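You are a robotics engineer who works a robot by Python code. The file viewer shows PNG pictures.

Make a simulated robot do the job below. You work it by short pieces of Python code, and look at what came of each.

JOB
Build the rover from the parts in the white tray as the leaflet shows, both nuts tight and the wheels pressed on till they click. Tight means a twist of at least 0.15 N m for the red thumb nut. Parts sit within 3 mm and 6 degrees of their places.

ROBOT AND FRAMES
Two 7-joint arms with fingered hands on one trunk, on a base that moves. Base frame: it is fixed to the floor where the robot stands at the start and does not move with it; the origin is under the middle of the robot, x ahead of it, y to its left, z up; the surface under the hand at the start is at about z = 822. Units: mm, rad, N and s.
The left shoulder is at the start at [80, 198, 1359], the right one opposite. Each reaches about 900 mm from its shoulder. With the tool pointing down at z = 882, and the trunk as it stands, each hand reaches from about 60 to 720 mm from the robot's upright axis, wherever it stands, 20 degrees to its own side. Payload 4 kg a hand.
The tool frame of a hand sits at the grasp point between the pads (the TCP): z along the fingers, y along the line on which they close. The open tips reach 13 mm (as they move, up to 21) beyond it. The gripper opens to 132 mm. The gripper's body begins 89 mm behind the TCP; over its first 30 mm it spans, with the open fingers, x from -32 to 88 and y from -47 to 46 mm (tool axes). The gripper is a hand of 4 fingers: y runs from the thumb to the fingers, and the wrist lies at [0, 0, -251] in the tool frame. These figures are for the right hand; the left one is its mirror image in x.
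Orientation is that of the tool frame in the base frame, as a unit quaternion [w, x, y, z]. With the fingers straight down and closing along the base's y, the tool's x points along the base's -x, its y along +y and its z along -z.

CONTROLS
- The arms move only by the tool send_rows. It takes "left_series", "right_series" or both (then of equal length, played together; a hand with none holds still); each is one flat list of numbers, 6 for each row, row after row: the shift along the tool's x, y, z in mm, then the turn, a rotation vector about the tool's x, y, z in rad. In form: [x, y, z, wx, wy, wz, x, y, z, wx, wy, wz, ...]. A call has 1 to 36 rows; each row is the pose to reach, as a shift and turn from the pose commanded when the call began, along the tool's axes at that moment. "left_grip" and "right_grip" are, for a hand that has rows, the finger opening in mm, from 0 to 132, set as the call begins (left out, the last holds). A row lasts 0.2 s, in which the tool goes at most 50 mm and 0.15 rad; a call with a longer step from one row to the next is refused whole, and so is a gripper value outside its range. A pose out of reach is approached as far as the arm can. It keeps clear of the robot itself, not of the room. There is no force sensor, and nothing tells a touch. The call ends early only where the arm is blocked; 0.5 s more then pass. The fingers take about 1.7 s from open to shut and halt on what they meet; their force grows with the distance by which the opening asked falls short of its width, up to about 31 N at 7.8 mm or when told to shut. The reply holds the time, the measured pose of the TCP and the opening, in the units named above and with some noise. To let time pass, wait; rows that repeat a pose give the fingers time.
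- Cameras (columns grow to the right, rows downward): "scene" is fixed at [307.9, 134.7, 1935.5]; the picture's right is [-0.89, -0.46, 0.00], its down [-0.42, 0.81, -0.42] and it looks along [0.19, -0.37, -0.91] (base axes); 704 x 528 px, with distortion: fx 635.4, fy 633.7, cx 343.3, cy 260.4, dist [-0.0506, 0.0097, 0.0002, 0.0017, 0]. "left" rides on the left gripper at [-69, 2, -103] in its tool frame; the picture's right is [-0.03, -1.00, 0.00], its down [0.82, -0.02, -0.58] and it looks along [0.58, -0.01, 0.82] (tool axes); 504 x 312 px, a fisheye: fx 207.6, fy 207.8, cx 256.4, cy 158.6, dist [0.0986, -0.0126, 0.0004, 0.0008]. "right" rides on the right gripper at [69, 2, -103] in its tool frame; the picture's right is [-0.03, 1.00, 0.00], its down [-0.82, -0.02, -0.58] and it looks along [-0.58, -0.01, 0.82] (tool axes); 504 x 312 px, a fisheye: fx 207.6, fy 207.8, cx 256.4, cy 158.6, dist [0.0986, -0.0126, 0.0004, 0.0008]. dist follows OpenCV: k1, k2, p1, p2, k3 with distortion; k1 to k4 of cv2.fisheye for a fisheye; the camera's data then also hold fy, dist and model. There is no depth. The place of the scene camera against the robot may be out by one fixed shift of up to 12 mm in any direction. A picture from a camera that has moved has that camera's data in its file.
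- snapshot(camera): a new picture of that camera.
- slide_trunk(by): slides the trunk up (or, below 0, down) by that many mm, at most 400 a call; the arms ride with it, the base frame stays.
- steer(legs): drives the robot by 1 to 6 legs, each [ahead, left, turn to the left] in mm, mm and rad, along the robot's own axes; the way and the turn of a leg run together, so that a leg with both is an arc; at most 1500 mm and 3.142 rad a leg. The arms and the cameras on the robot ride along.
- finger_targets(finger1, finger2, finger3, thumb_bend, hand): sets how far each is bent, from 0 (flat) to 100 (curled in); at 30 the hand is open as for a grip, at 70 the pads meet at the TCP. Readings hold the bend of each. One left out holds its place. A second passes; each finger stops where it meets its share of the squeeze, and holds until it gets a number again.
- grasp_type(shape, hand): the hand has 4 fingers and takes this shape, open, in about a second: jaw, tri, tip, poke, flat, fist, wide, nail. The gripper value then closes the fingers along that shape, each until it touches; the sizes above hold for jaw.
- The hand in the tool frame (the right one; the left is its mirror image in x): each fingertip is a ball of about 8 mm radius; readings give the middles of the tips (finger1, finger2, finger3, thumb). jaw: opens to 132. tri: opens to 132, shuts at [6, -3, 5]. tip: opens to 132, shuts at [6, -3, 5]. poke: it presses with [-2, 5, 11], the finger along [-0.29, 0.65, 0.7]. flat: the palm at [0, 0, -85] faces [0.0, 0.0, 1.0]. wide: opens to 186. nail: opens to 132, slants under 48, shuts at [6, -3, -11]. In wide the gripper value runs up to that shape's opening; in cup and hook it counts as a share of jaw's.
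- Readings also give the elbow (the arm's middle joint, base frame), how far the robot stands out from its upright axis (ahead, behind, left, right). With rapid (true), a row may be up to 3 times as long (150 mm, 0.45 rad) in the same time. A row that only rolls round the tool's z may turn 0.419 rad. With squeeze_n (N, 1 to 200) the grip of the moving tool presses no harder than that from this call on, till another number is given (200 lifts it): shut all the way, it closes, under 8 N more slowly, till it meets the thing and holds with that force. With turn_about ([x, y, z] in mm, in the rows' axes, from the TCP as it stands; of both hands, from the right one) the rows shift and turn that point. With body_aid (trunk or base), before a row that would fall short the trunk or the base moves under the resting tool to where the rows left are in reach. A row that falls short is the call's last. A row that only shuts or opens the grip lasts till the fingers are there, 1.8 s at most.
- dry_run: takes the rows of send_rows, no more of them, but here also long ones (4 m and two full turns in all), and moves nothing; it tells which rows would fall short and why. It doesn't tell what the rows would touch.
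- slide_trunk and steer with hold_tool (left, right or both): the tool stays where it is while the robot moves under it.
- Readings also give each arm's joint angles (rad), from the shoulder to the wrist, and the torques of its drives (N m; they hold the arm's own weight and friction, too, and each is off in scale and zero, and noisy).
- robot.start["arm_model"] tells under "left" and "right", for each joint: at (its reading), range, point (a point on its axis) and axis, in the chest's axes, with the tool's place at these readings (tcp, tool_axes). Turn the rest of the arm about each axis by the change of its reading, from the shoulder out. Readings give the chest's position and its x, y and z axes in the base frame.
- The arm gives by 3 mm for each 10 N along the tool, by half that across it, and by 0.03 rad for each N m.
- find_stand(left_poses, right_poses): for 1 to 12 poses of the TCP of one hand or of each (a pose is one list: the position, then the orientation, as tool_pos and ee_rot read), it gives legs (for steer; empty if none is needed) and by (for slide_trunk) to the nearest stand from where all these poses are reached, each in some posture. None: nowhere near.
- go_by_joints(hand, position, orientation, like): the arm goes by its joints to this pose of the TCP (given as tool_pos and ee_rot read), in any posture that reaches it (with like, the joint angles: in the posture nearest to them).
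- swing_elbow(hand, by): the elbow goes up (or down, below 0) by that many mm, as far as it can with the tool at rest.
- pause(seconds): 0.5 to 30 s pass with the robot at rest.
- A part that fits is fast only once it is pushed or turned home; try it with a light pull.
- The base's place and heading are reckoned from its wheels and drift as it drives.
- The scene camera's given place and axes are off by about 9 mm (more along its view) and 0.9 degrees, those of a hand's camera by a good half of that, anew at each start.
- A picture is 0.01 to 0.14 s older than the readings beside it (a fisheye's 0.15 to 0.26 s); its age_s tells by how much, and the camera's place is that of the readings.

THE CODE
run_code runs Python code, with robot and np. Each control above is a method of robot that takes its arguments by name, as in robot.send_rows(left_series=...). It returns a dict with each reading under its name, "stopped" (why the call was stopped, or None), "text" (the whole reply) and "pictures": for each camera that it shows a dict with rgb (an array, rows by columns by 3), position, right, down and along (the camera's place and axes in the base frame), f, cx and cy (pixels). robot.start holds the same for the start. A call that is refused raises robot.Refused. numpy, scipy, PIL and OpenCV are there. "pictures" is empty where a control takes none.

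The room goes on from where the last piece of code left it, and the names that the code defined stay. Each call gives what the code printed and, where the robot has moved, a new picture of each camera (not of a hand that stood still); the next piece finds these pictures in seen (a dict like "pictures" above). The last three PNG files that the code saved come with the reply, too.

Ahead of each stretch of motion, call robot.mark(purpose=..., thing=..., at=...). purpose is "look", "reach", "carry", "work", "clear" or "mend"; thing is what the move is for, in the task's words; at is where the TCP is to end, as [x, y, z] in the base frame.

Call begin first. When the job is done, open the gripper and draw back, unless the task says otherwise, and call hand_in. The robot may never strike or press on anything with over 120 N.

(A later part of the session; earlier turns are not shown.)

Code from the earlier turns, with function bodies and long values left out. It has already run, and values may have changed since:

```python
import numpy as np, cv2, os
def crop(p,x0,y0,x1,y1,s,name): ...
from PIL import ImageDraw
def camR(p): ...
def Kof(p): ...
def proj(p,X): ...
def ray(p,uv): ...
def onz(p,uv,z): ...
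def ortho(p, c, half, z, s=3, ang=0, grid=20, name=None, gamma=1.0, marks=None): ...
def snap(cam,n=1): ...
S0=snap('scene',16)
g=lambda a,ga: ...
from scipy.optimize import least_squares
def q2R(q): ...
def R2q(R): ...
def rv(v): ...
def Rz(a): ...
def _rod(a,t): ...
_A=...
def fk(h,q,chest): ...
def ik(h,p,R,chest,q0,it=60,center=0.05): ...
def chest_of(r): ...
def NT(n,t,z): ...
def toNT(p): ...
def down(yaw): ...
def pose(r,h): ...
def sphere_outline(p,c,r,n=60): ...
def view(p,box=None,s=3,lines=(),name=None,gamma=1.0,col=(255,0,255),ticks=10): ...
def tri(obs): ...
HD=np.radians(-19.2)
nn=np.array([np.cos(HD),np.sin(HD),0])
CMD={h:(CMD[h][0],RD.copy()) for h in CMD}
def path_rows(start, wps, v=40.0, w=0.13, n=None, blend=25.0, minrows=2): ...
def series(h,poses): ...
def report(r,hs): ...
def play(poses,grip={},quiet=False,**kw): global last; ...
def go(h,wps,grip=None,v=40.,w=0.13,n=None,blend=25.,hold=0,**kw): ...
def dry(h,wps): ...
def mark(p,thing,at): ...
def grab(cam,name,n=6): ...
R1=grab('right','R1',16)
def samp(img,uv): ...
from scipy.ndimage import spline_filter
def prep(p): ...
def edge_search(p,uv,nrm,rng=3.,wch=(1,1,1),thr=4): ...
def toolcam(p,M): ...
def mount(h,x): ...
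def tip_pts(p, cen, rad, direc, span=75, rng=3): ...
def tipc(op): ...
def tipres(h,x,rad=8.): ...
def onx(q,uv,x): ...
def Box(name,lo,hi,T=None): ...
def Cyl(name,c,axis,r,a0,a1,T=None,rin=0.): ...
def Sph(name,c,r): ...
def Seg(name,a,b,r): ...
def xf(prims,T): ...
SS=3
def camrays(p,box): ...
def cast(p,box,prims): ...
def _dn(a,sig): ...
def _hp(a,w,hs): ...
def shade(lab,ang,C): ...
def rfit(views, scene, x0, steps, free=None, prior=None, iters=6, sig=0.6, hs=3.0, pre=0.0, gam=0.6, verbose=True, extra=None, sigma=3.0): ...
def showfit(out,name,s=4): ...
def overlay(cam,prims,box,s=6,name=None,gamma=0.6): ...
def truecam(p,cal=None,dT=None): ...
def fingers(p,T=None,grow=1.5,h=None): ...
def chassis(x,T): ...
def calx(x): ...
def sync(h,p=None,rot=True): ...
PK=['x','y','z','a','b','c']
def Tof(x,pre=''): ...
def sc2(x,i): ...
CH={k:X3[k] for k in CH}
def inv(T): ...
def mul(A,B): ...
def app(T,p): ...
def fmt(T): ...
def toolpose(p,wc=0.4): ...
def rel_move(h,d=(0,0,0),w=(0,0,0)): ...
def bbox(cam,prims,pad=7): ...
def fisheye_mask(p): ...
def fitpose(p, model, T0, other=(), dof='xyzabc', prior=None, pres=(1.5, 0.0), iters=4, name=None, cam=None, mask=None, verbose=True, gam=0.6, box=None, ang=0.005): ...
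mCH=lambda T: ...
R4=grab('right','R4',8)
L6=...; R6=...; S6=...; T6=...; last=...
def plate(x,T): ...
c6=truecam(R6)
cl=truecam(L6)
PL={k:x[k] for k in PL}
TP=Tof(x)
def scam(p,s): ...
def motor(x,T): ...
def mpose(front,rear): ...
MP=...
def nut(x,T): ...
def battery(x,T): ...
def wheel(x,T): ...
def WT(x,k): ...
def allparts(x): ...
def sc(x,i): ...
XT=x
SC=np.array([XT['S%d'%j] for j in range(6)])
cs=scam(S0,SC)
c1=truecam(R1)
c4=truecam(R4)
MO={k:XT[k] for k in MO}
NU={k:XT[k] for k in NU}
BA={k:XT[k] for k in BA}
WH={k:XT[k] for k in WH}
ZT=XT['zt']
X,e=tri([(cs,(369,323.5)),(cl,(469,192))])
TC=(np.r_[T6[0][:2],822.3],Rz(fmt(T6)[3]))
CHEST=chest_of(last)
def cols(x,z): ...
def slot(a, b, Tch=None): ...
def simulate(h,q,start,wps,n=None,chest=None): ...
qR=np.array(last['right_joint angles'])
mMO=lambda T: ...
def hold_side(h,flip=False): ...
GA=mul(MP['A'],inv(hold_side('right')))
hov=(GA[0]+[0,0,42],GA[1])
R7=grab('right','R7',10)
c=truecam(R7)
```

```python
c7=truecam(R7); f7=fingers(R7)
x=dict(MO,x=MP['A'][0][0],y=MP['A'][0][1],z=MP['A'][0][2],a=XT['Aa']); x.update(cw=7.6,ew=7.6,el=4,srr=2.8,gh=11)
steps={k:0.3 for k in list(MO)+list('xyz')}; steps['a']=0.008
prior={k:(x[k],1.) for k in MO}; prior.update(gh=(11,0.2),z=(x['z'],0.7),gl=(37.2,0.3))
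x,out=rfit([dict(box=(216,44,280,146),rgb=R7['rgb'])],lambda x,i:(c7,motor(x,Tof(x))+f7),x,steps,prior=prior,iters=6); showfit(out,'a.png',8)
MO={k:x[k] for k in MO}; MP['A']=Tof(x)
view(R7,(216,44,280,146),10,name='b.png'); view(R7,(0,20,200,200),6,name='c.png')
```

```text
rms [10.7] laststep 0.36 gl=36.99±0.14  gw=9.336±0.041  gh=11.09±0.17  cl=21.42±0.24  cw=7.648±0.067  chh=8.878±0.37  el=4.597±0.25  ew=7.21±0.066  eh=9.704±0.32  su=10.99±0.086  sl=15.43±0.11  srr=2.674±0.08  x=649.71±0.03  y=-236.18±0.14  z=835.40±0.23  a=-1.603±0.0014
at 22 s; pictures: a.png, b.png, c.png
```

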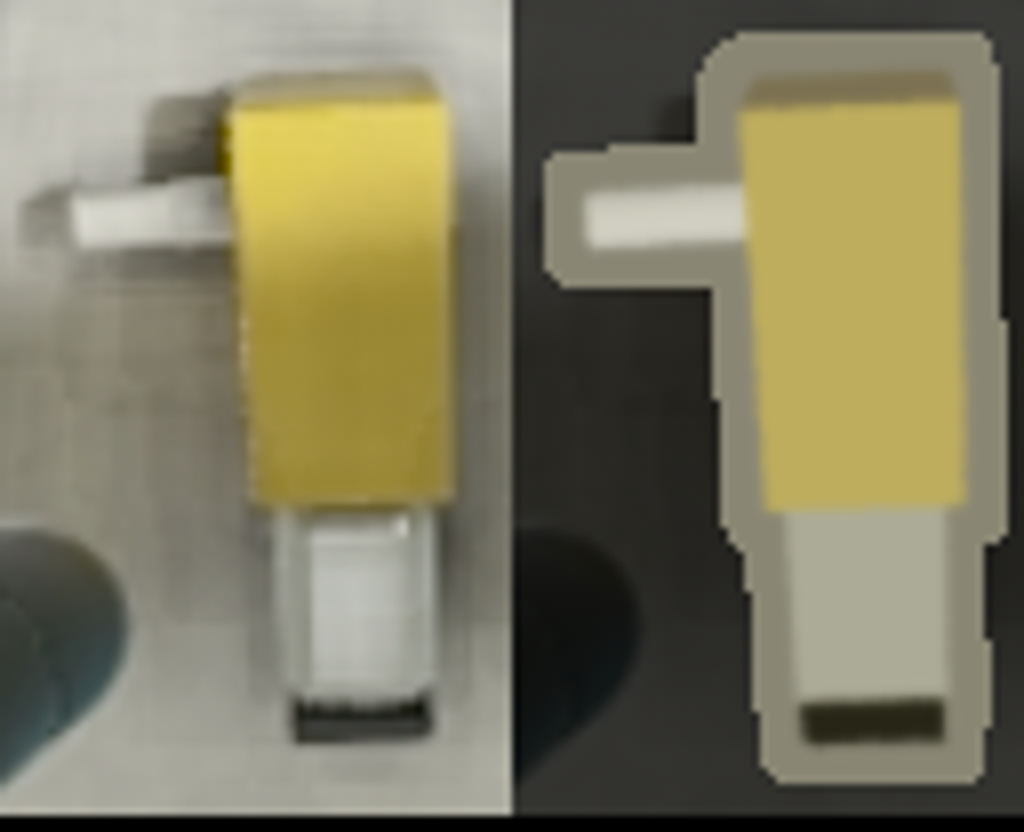

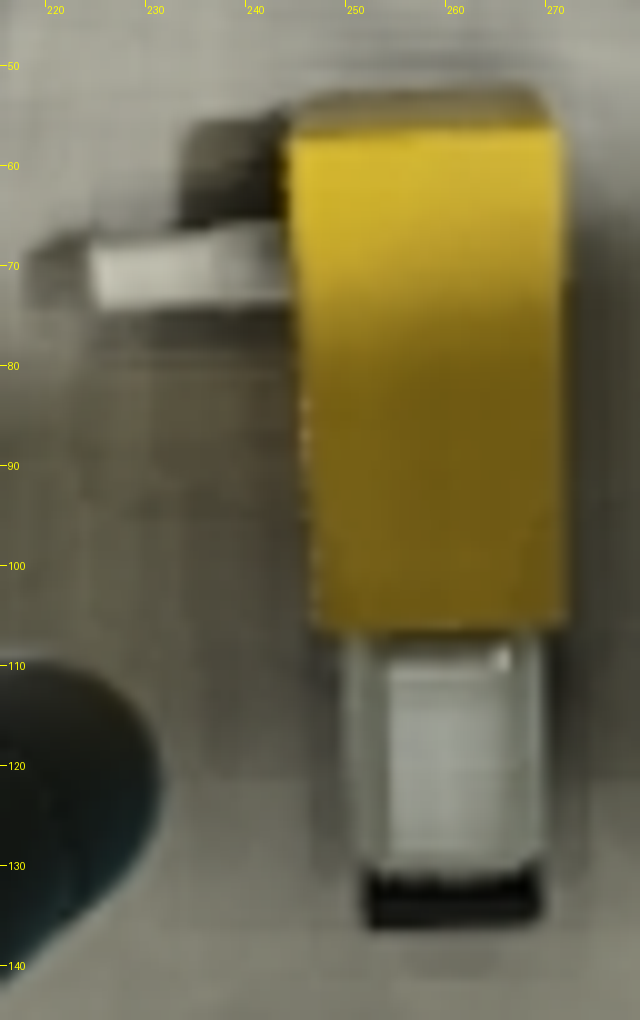

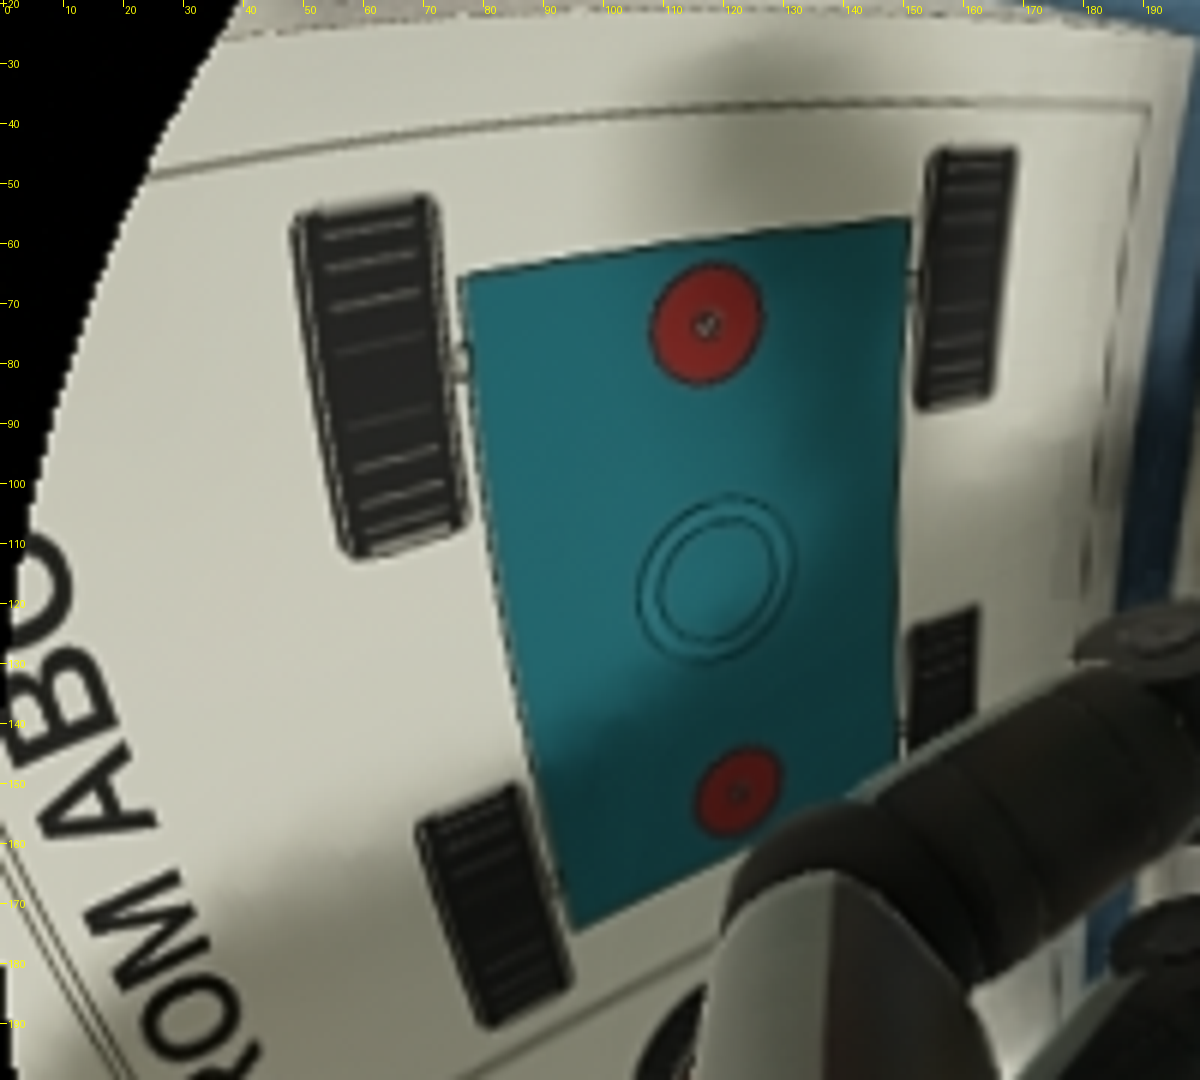

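```python
def rebase(h,p,T):
    # command that brings the tool to world pose T as seen in picture p (cancels the reading's offset)
    Tt=toolpose(p); C=p['cmd'][h]
    return (T[0]+C[0]-Tt[0], C[1]@Tt[1].T@T[1])
def ft(h,**k):
    global last
    r=robot.finger_targets(hand=h,**k); last=r; print('tips',r[h+'_fingertips'],'bend',r[h+'_bend'],'t',r['time'],r['stopped']); return r
GA=mul(MP['A'],inv(hold_side('right'))); G=rebase('right',R7,GA)
r=go('right',[(G[0]+[0,0,20],G[1]),G],v=20,squeeze_n=16)
r=ft('right',finger1=70,thumb_bend=70)
R8=grab('right','R8',10); c8=truecam(R8)
view(R8,(170,20,350,200),7,name='a.png',gamma=0.8)
T=fitpose(R8,mMO,MP['A'],fingers(R8),name='b.png',prior=dict(b=0.02,c=0.02)); IH=mul(inv(toolpose(R8)),T); print(fmt(T),fmt(IH),fmt(hold_side('right')))
```

```text
right NT [687.8   1.4 845.9] err [ 1.4 -2.2 -0. ] rot [-0.001  0.001 -0.001] open 32.1 q [-0.51  0.16  0.72  0.75  2.48  2.   -0.46]
t 23.0 stopped None chest z 1361.2
tips [[17.9, 24.3, 8.8], [-18.7, 22.9, 4.7], [-18.0, -24.6, 4.8], [18.7, -6.2, 5.0]] bend [59.0, 60.0, 60.0, 70.0] t 24.3 None
rms [14.9] laststep 1.65 x=-0.7512±0.053  y=-3.564±0.061  z=1.234±0.11  a=0.01224±0.0014  b=-0.07661±0.0038  c=-0.008166±0.0023
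[ 646.17   -235.31    836.64     -1.5905   -0.0077   -0.0767] [12.28    3.59   10.46   -0.0117  0.002   3.0666] [13.      0.     10.5     0.      0.      3.1416]
at 24 s; pictures: scene, right, a.png, b.png
```

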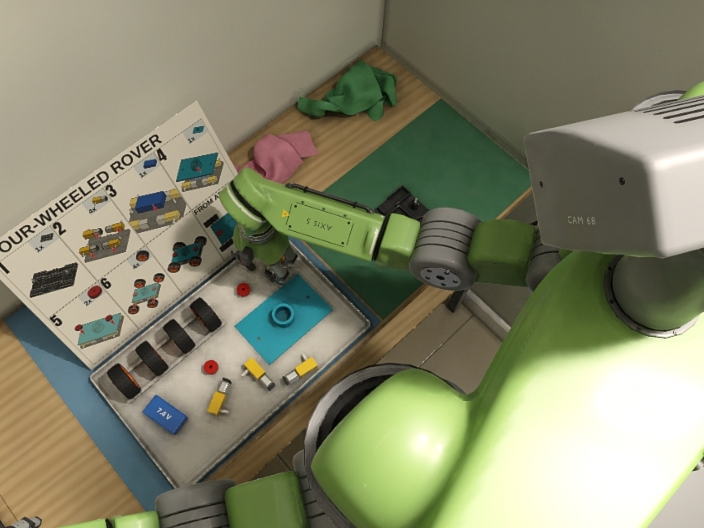

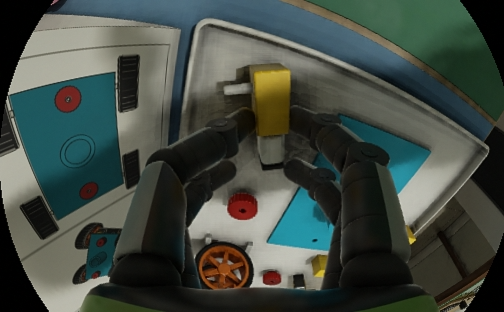

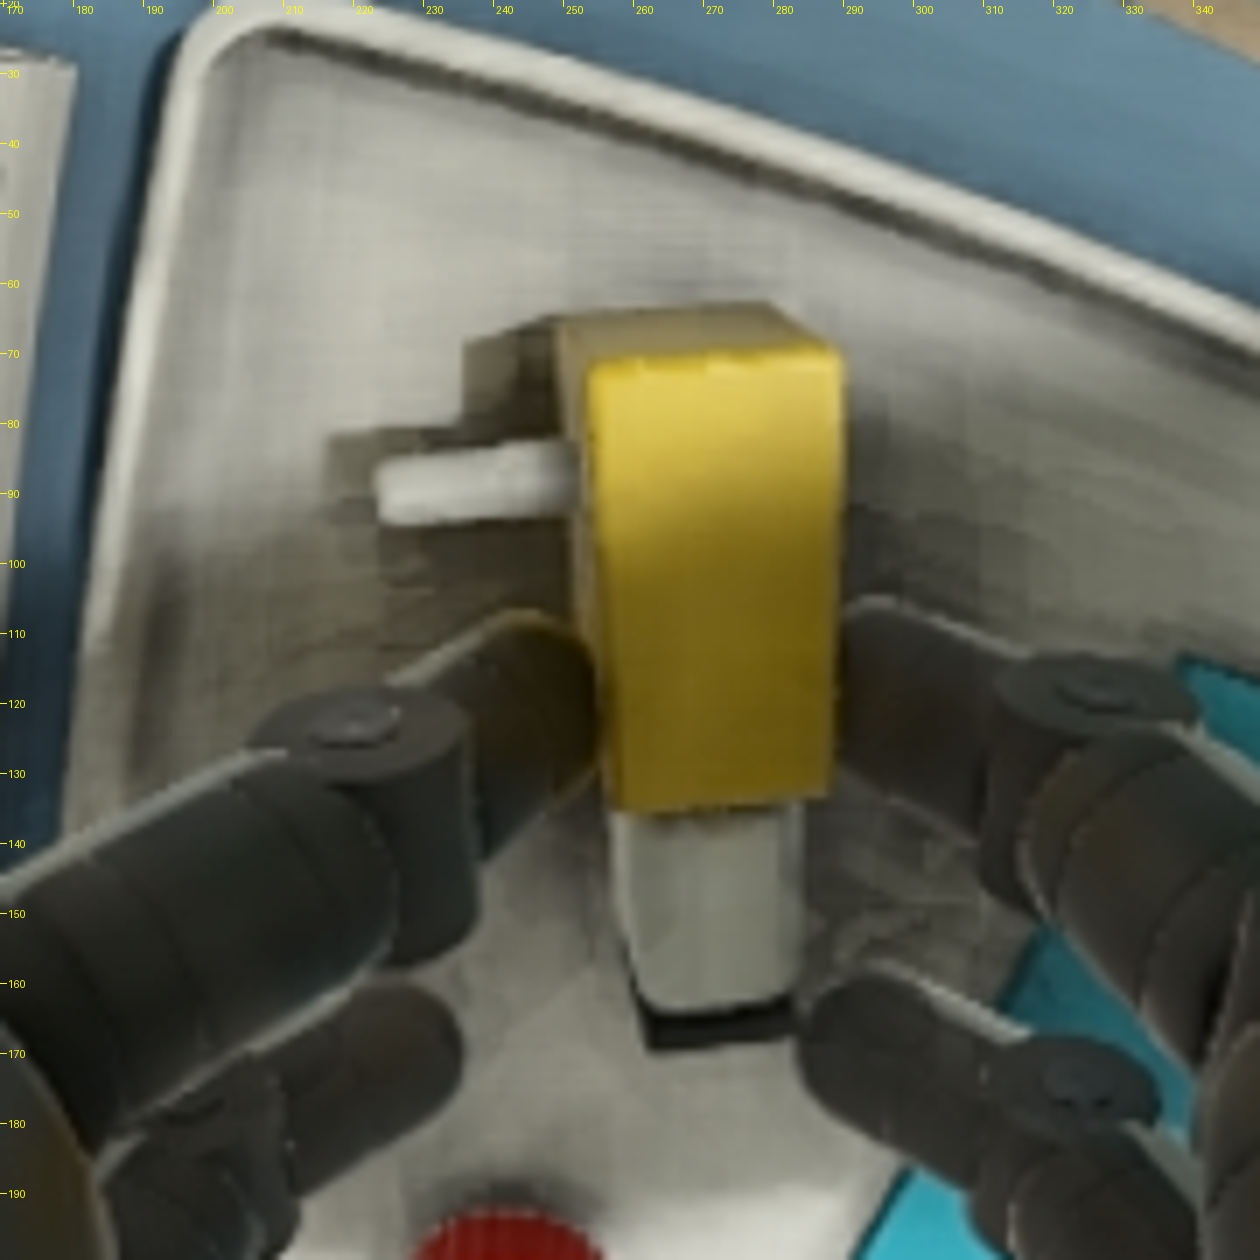

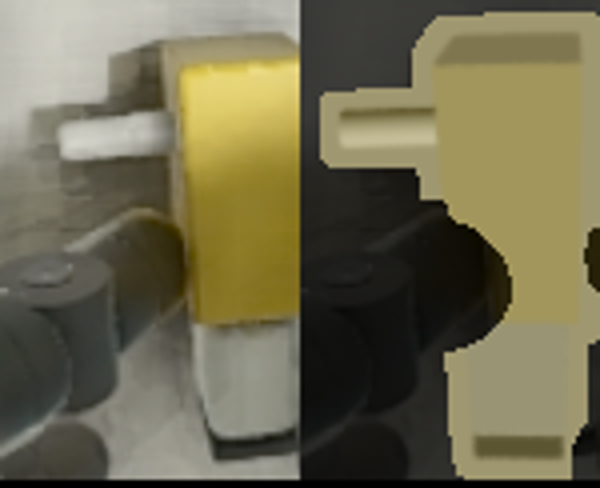

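```python
T0=mul(toolpose(R8),(np.array([12.5,6.5,10.]),rv([-0.12,0,0])@hold_side('right')[1]))
T=fitpose(R8,mMO,T0,fingers(R8,grow=0),name='b.png',prior=dict(b=0.1,c=0.03),pres=(2,1,0)); print(fmt(T),fmt(mul(inv(toolpose(R8)),T)))
r=ft('right',finger1=66,thumb_bend=66)
R9=grab('right','R9',10); c9=truecam(R9)
view(R9,(170,20,350,200),7,name='a.png',gamma=0.8)
T=fitpose(R9,mMO,MP['A'],fingers(R9,grow=0),name='c.png',prior=dict(b=0.1,c=0.03),pres=(2.5,1,0)); IH=mul(inv(toolpose(R9)),T); print(fmt(T),fmt(IH),fmt(hold_side('right')))
```

```text
rms [11.6] laststep 1.01 x=-0.3188±0.04  y=-1.739±0.04  z=-0.06086±0.084  a=0.07132±0.00098  b=0.04865±0.0023  c=-0.01654±0.0017
[ 641.54   -235.06    837.25     -1.5296   -0.0152   -0.0737] [12.18    8.23    9.85   -0.0726  0.0096  3.0699]
tips [[18.2, 19.0, 7.2], [-18.7, 22.9, 4.7], [-18.0, -24.6, 4.8], [19.4, -11.4, 5.7]] bend [63.0, 60.0, 60.0, 69.0] t 25.7 None
rms [11.1] laststep 0.12 x=0.1975±0.04  y=-4.062±0.03  z=0.5085±0.073  a=0.01871±0.00098  b=-0.09199±0.0018  c=-0.004293±0.0016
[ 645.65   -236.24    835.91     -1.5842   -0.0034   -0.092 ] [12.23    3.03   10.88   -0.0194 -0.0021  3.0527] [13.      0.     10.5     0.      0.      3.1416]
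at 26 s; pictures: scene, b.png, a.png, c.png
```

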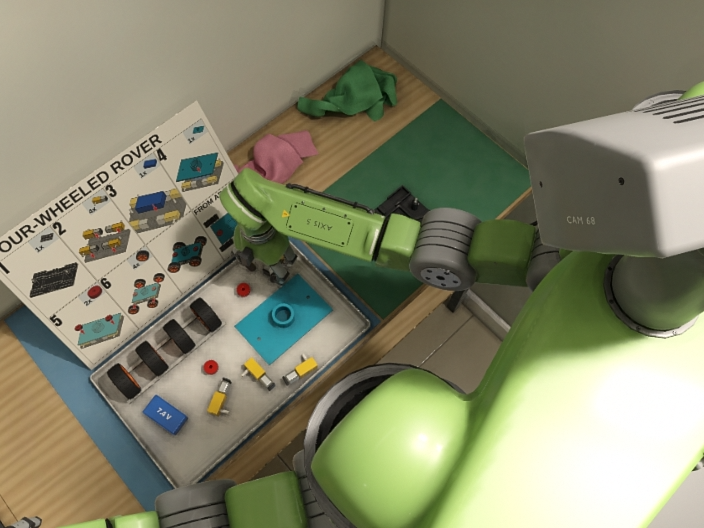

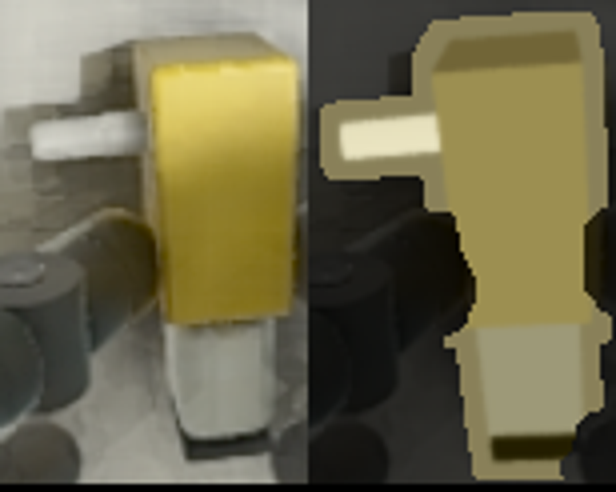

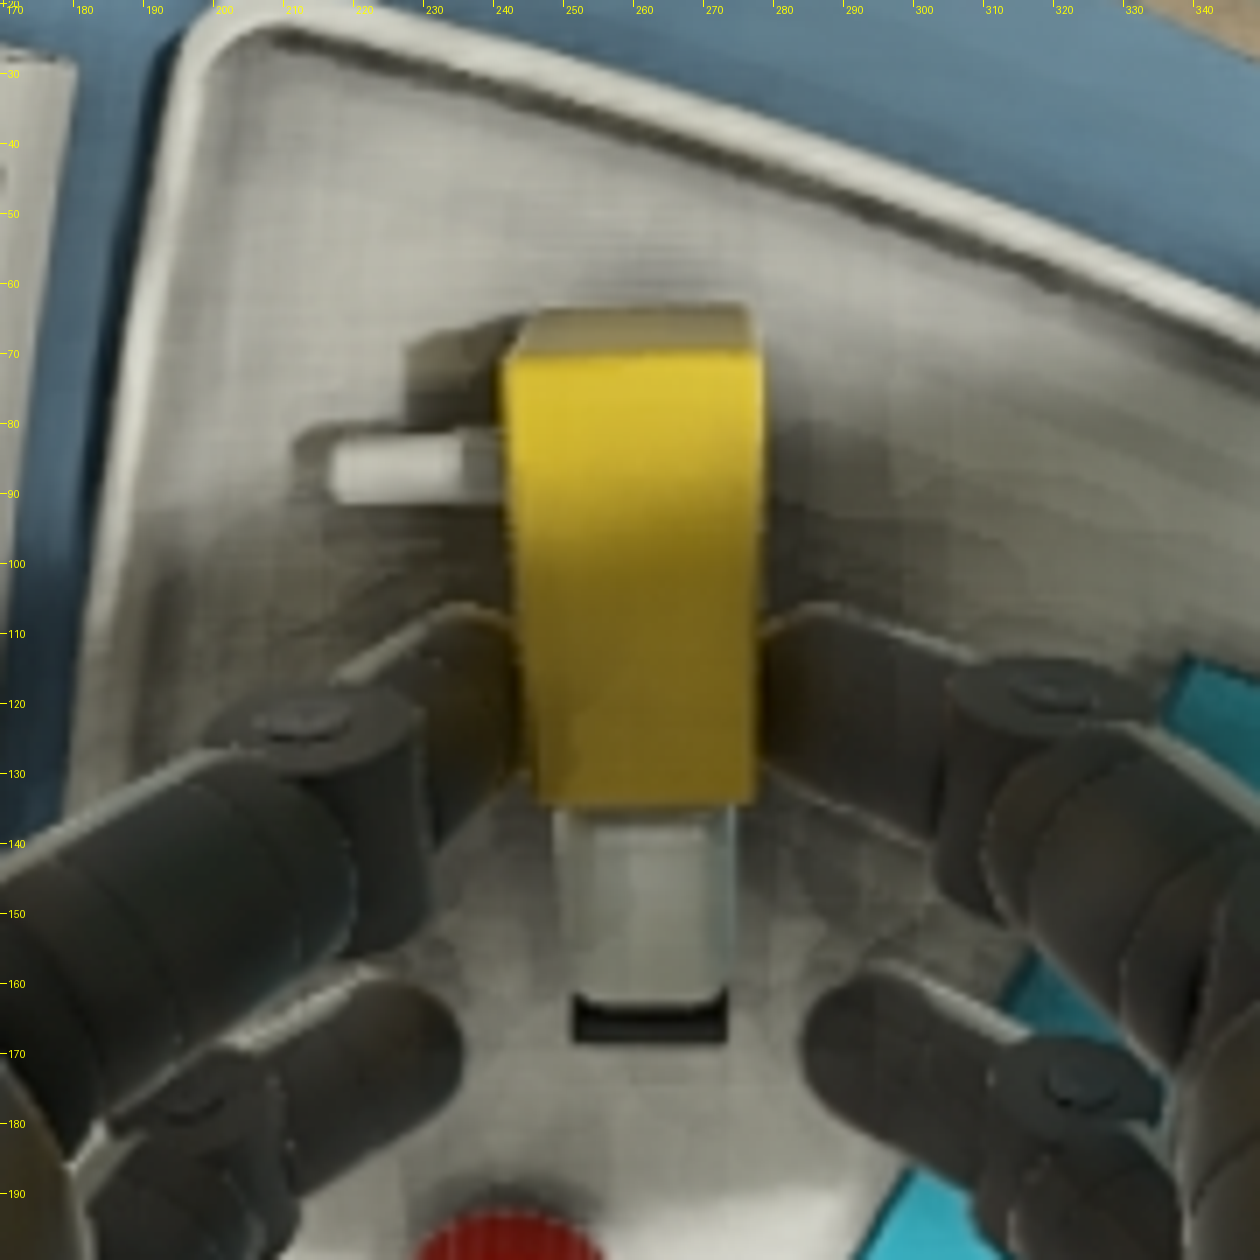

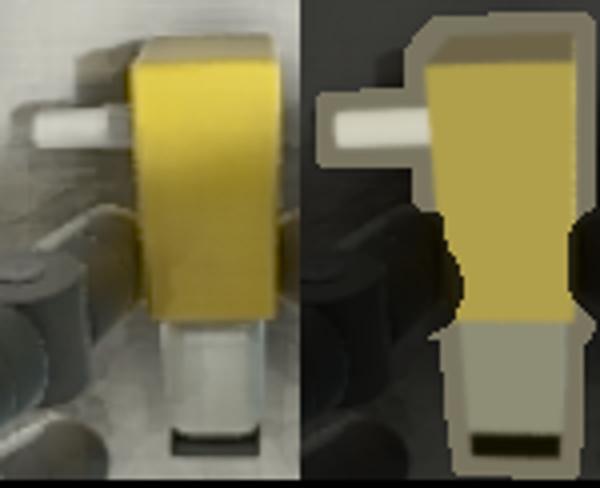

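```python
IH=(np.array([12.3,3.0,10.7]),hold_side('right')[1])
S=slot(-1,-1); G=mul(S,inv(IH)); print(toNT(G[0]),fmt(G))
mark('carry','motor',G[0])
P0,Ra=CMD['right']
r=go('right',[(np.r_[P0[:2],912],Ra),(np.r_[G[0][:2],912],G[1]),(G[0]+[0,0,13],G[1])],v=35,blend=22)
print(r['right_fingertips'])
R10=grab('right','R10',12); c=truecam(R10)
view(R10,(170,20,400,230),6,name='a.png',gamma=0.6)
Tm=mul(toolpose(R10),IH)
Tc=fitpose(R10,mCH,TC,fingers(R10)+[(k,'#m',a,b,s+1.5) for k,n,a,b,s in mMO(Tm)],name='b.png',pres=(2,1,0)); print(fmt(Tc),fmt(TC))
```

```text
[ 627.78373618 -260.18525931  847.77214288] [ 507.3    -452.17    847.77     -1.9227    0.       -3.1416]
right NT [ 626.1 -261.8  860.7] err [-1.6 -1.7 -0.1] rot [-0.    -0.003 -0.001] open 15.1 q [ 0.08 -0.43  1.08  1.08  2.4   2.15 -0.81]
t 29.0 stopped None chest z 1363.9
[[18.2, 19.0, 7.2], [-18.7, 22.9, 4.7], [-18.0, -24.6, 4.8], [18.0, -11.3, 5.0]]
rms [9.3] laststep 0.16 x=-2.216±0.021  y=-1.027±0.024  z=-1.492±0.04  a=-0.003584±0.00029  b=-0.01211±0.00079  c=0.02106±0.00055
[ 477.63   -418.26    820.81      1.2152    0.021    -0.0122] [ 477.43   -415.82    822.3       1.2189    0.        0.    ]
at 29 s; pictures: scene, right, a.png, b.png
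```

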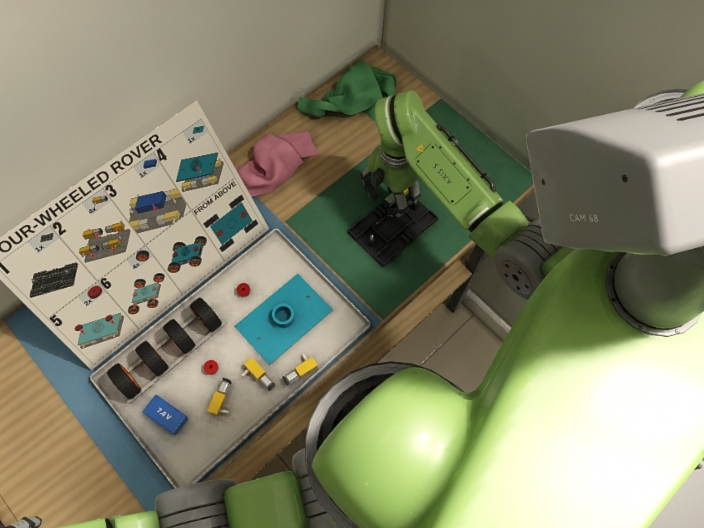

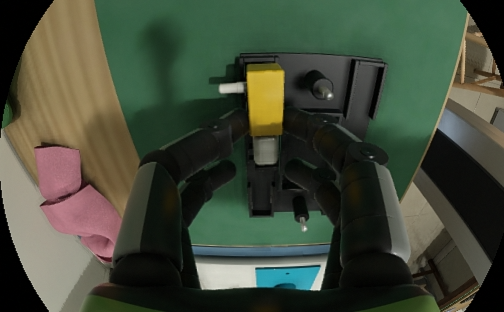

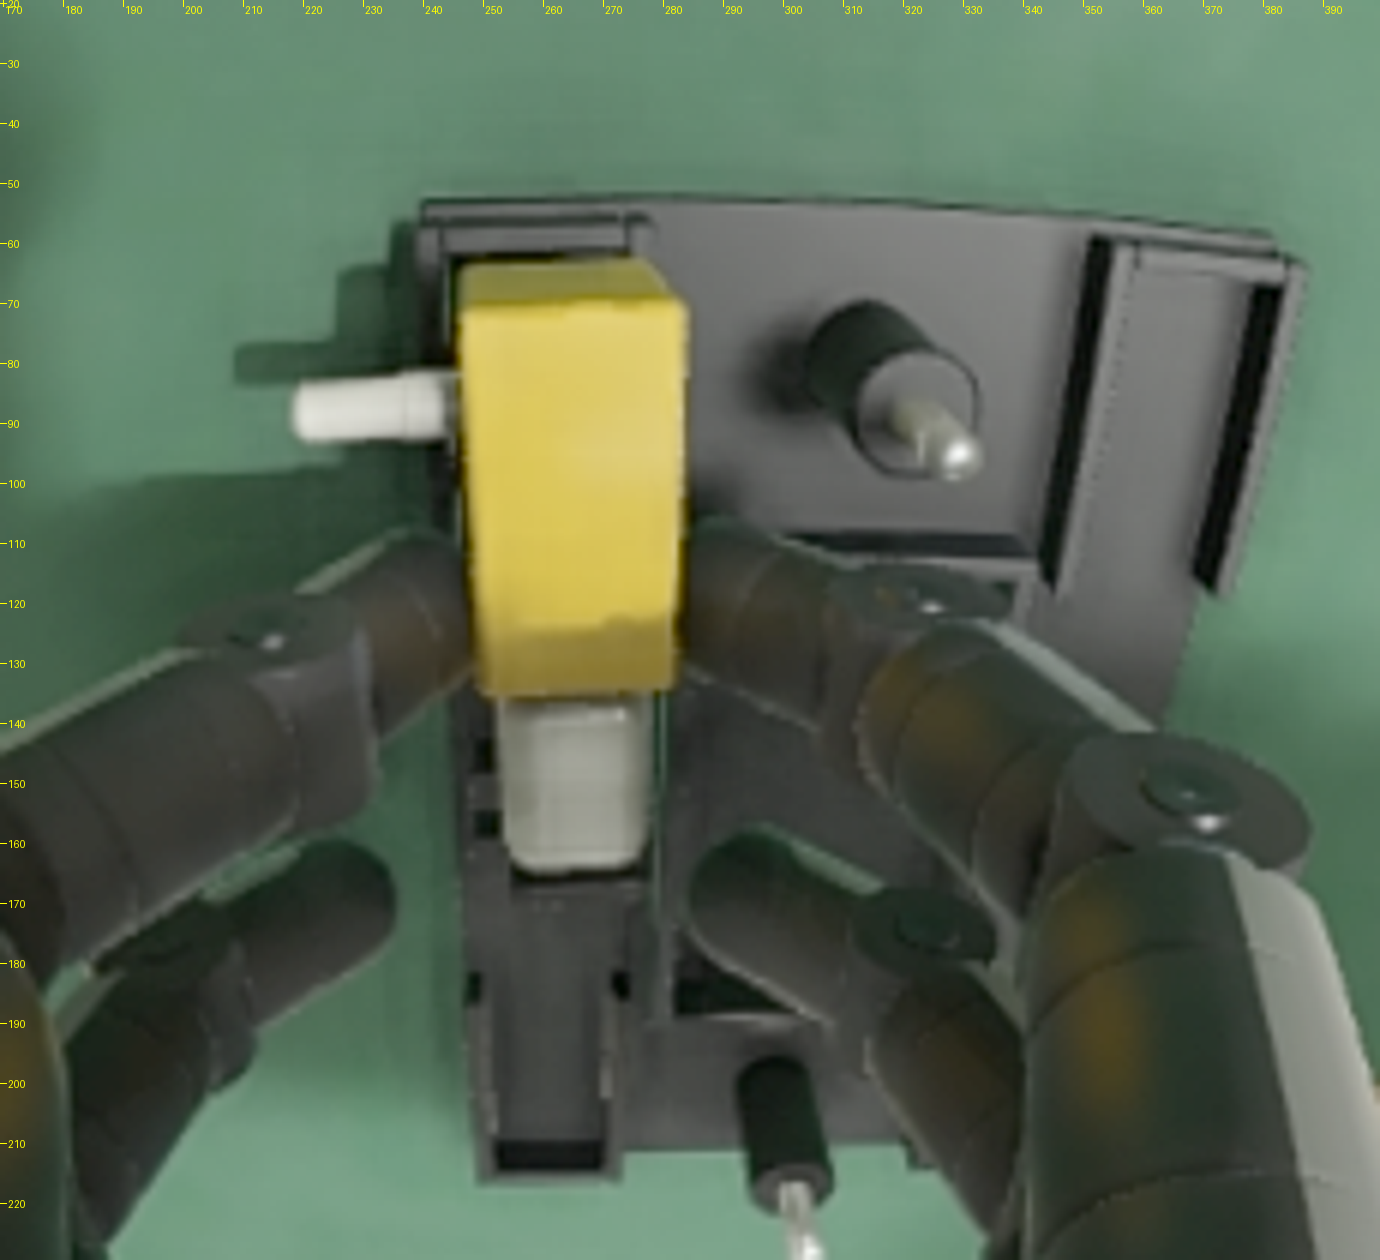

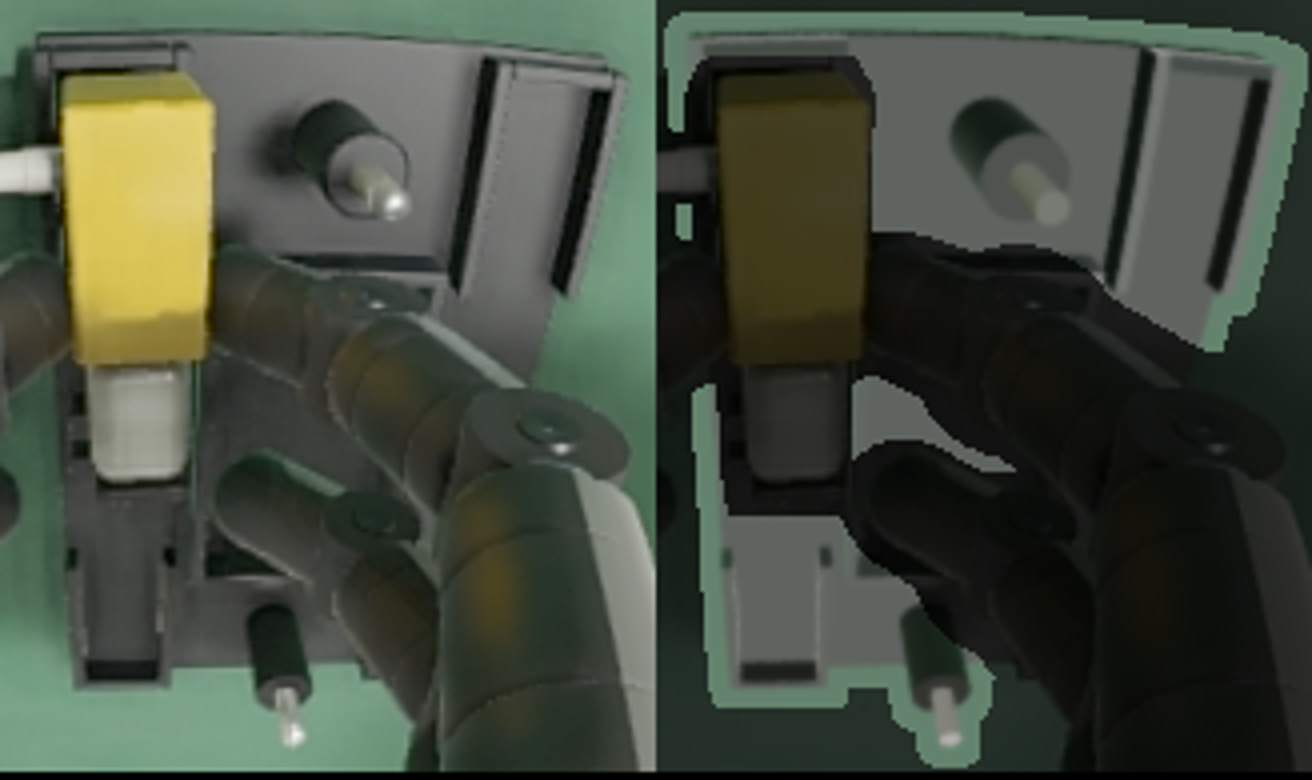

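```python
# edge-based fitter as a second method
def prim_edges(cam,pr,step=1.5):
    k,n,c,R,s=pr; out=[]
    if k=='box':
        for ax in range(3):
            o=[j for j in range(3) if j!=ax]; m=max(2,int(2*s[ax]/step)); tv=(np.arange(m)+.5)/m*2-1
            for a in(1,-1):
                for b in(1,-1):
                    X=np.zeros((m,3)); X[:,ax]=tv*s[ax]; X[:,o[0]]=a*s[o[0]]; X[:,o[1]]=b*s[o[1]]; T=np.zeros((m,3)); T[:,ax]=1; out.append((X,T))
    elif k=='cyl':
        for rad in([s[0]]+([s[1]] if s[1]>0 else [])):
            m=max(12,int(6.28*rad/step)); th=np.arange(m)/m*2*np.pi
            for z in(-s[2],s[2]): out.append((np.c_[rad*np.cos(th),rad*np.sin(th),np.full(m,z)],np.c_[-np.sin(th),np.cos(th),0*th]))
        oo=R.T@(cam['position']-c); d=np.hypot(oo[0],oo[1])
        if d>s[0]:
            m=max(2,int(2*s[2]/step)); tv=((np.arange(m)+.5)/m*2-1)*s[2]
            for sg in(1,-1):
                th=np.arctan2(oo[1],oo[0])+sg*np.arccos(s[0]/d); out.append((np.c_[np.full(m,s[0]*np.cos(th)),np.full(m,s[0]*np.sin(th)),tv],np.tile([0,0,1.],(m,1))))
    if not out: return np.zeros((0,3)),np.zeros((0,3))
    return np.concatenate([a for a,b in out]),np.concatenate([b for a,b in out])
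def edge_obs(cam,prims,rng=2.,iso=2.2,thr=5.,gam=0.6,only=None,mask=None):
    box=bbox(cam,prims); lab,_,zb=cast(cam,box,prims)
    if cam.get('gkey')!=gam:
        g=255*(cam['rgb']/255.)**gam; cam['gspl']=np.stack([spline_filter(g[...,c],3) for c in range(3)],-1); cam['gkey']=gam
    hide=np.zeros(1+5*len(prims),bool)
    for j,pr in enumerate(prims): hide[1+5*j:6+5*j]=pr[1].startswith('#')
    obs=[]
    def L(uv):
        q=np.clip(np.floor((uv-box[:2]+.5)*SS).astype(int),0,[lab.shape[1]-1,lab.shape[0]-1]); return lab[q[...,1],q[...,0]],zb[q[...,1],q[...,0]]
    for j,pr in enumerate(prims):
        if pr[1].startswith('#') or pr[0]=='sph' or (only and pr[1] not in only): continue
        X,T=prim_edges(cam,pr); W=pr[2]+X@pr[3].T; uv=proj(cam,W); tg=proj(cam,W+0.2*T@pr[3].T)-uv; ln=np.linalg.norm(tg,axis=1); tg/=ln[:,None]+1e-9; nr=np.c_[-tg[:,1],tg[:,0]]
        dist=np.linalg.norm(W-cam['position'],axis=1)
        (la,za),(lb,zb_)=L(uv+0.6*nr),L(uv-0.6*nr); (la2,_),(lb2,_)=L(uv+iso*nr),L(uv-iso*nr)
        mine=lambda l:(l-1)//5==j
        ok=(la!=lb)&(la==la2)&(lb==lb2)&~hide[la]&~hide[lb]&((mine(la)&(np.abs(za-dist)<3))|(mine(lb)&(np.abs(zb_-dist)<3)))&(np.minimum(za,zb_)>dist-3)
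        for sg in(1,-1): ok&=(L(uv+0.8*nr+sg*1.5*tg)[0]==la)&(L(uv-0.8*nr+sg*1.5*tg)[0]==lb)
        ok&=(uv[:,0]>3)&(uv[:,0]<cam['rgb'].shape[1]-4)&(uv[:,1]>3)&(uv[:,1]<cam['rgb'].shape[0]-4)
        if cam['model']=='fisheye': ok&=np.hypot(uv[:,0]-256.4,uv[:,1]-158.6)<246
        if mask is not None: ok&=mask[np.clip(uv[:,1].astype(int),0,mask.shape[0]-1),np.clip(uv[:,0].astype(int),0,mask.shape[1]-1)]>0
        if not ok.any(): continue
        e,o2,g=edge_search(dict(spl=cam['gspl']),uv[ok],nr[ok],rng,thr=thr)
        if o2.any():
            sz=pr[4] if pr[0]=='box' else None
            obs.append((j,X[ok][o2],pr[4].copy(),e[o2],nr[ok][o2],np.minimum(g[o2]/20,1.)))
    return obs
def edge_res(cam,prims,obs):
    Ws=[]
    for j,X,s0,e,nr,w in obs:
        k,n,c,R,s=prims[j]
        if k=='box': X=X*(s/s0)
        else:
            rr=np.hypot(X[:,0],X[:,1]); f=np.where(rr>s0[0]-1e-3,s[0]/s0[0],s[1]/max(s0[1],1e-6)); X=X*np.c_[f,f,np.full(len(f),s[2]/s0[2])]
        Ws.append(c+X@R.T)
    if not Ws: return np.zeros(0)
    uv=proj(cam,np.concatenate(Ws)); e=np.concatenate([o[3] for o in obs]); nr=np.concatenate([o[4] for o in obs]); w=np.concatenate([o[5] for o in obs])
    return ((uv-e)*nr).sum(1)*w
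def efit(nv,scene,x0,free,prior={},rngs=(3,2,1.5,1.5),sig=0.8,verbose=True,extra=None,**kw):
    x=dict(x0); free=list(free); cache={}
    for rng in rngs:
        obs=[]
        for i in range(nv):
            cam,pr=scene(x,i); cam=dict(cam); cam.update(cache.get(i,{})); obs.append(edge_obs(cam,pr,rng,**kw)); cache[i]={k:cam[k] for k in('gspl','gkey')}
        def f(v,raw=False):
            y=dict(x); y.update(zip(free,v)); rs=[edge_res(*scene(y,i),obs[i]) for i in range(nv)]
            if raw: return rs
            e=np.concatenate(rs); c=0.25*rng; e=np.sign(e)*c*np.sqrt(np.log1p((e/c)**2))
            return np.r_[e/sig,[(y[k]-m)/s for k,(m,s) in prior.items() if k in free],extra(y) if extra else []]
        s=least_squares(f,[x[k] for k in free],x_scale='jac',max_nfev=8,diff_step=None); x.update(zip(free,s.x))
    sd=np.sqrt(np.diag(np.linalg.pinv(s.jac.T@s.jac)))
    if verbose: print('edge rms',[(len(r),round(float(1.48*np.median(np.abs(r))),2)) for r in f(s.x,True)],'  '.join(('%s=%.4g±%.2g' if abs(x[k])<100 else '%s=%.2f±%.2g')%(k,x[k],d) for k,d in zip(free,sd)))
    return x,obs
def showedges(cam,prims,obs,box=None,s=7,name=None,gamma=0.6):
    box=box or bbox(cam,prims); s=min(s,1500/(box[2]-box[0])); I=view(cam,box,s,gamma=gamma); D=ImageDraw.Draw(I)
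    for o in obs:
        rs=edge_res(cam,prims,[o])/o[5]
        for e,nr,r_ in zip(o[3],o[4],rs):
            u,v=(e+r_*nr-box[:2]+.5)*s; u2,v2=(e-box[:2]+.5)*s; D.line([(u,v),(u2,v2)],fill=(0,255,255),width=1); D.ellipse([u-1.2,v-1.2,u+1.2,v+1.2],fill=(255,0,255) if abs(r_)<0.5 else (255,0,0))
    if name: I.save(name)
    return I
def epose(p,model,T0,other=(),dof='xyzabc',prior=None,cam=None,name=None,**kw):
    cam=cam or truecam(p); other=list(other)
    TT=lambda x:(T0[0]+T0[1]@[x['x'],x['y'],x['z']],T0[1]@rv([x['b'],x['c'],x['a']]))
    x,obs=efit(1,lambda x,i:(cam,model(TT(x))+other),{k:0. for k in PK},dof,{k:(0,v) for k,v in(prior or {}).items()},**kw)
    if name: showedges(cam,model(TT(x))+other,obs[0],name=name)
    return TT(x)
def hide(prims,g=0.): return [(k,'#'+n,c,R,s+(g if k!='cyl' else np.array([g,0,g]))) for k,n,c,R,s in prims]
Tm=mul(toolpose(R10),(np.array([12.3,3.5,10.7]),rv([-0.14,0,0])@IH[1]))
Tm=epose(R10,mMO,Tm,fingers(R10,grow=0),name='a.png',rngs=(4,3,2,1.5)); print(fmt(mul(inv(toolpose(R10)),Tm)))
Tc2=epose(R10,mCH,(Tc[0],Rz(fmt(Tc)[3])),fingers(R10)+hide(mMO(Tm),0.5),name='b.png'); print(fmt(Tc2))
```

```text
edge rms [(111, 0.37)] x=0.1092±0.16  y=-0.6526±0.19  z=0.6968±0.52  a=0.001922±0.0038  b=0.211±0.017  c=0.002329±0.0089
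[12.41    4.05    9.92   -0.0018 -0.0024 -3.0706]
edge rms [(382, 0.37)] x=0.6679±0.16  y=0.1189±0.086  z=-0.5359±0.2  a=-0.002949±0.0015  b=-0.003739±0.0041  c=0.01397±0.0028
[ 477.75   -417.59    820.27      1.2122    0.014    -0.0038]
at 29 s; pictures: a.png, b.png
```

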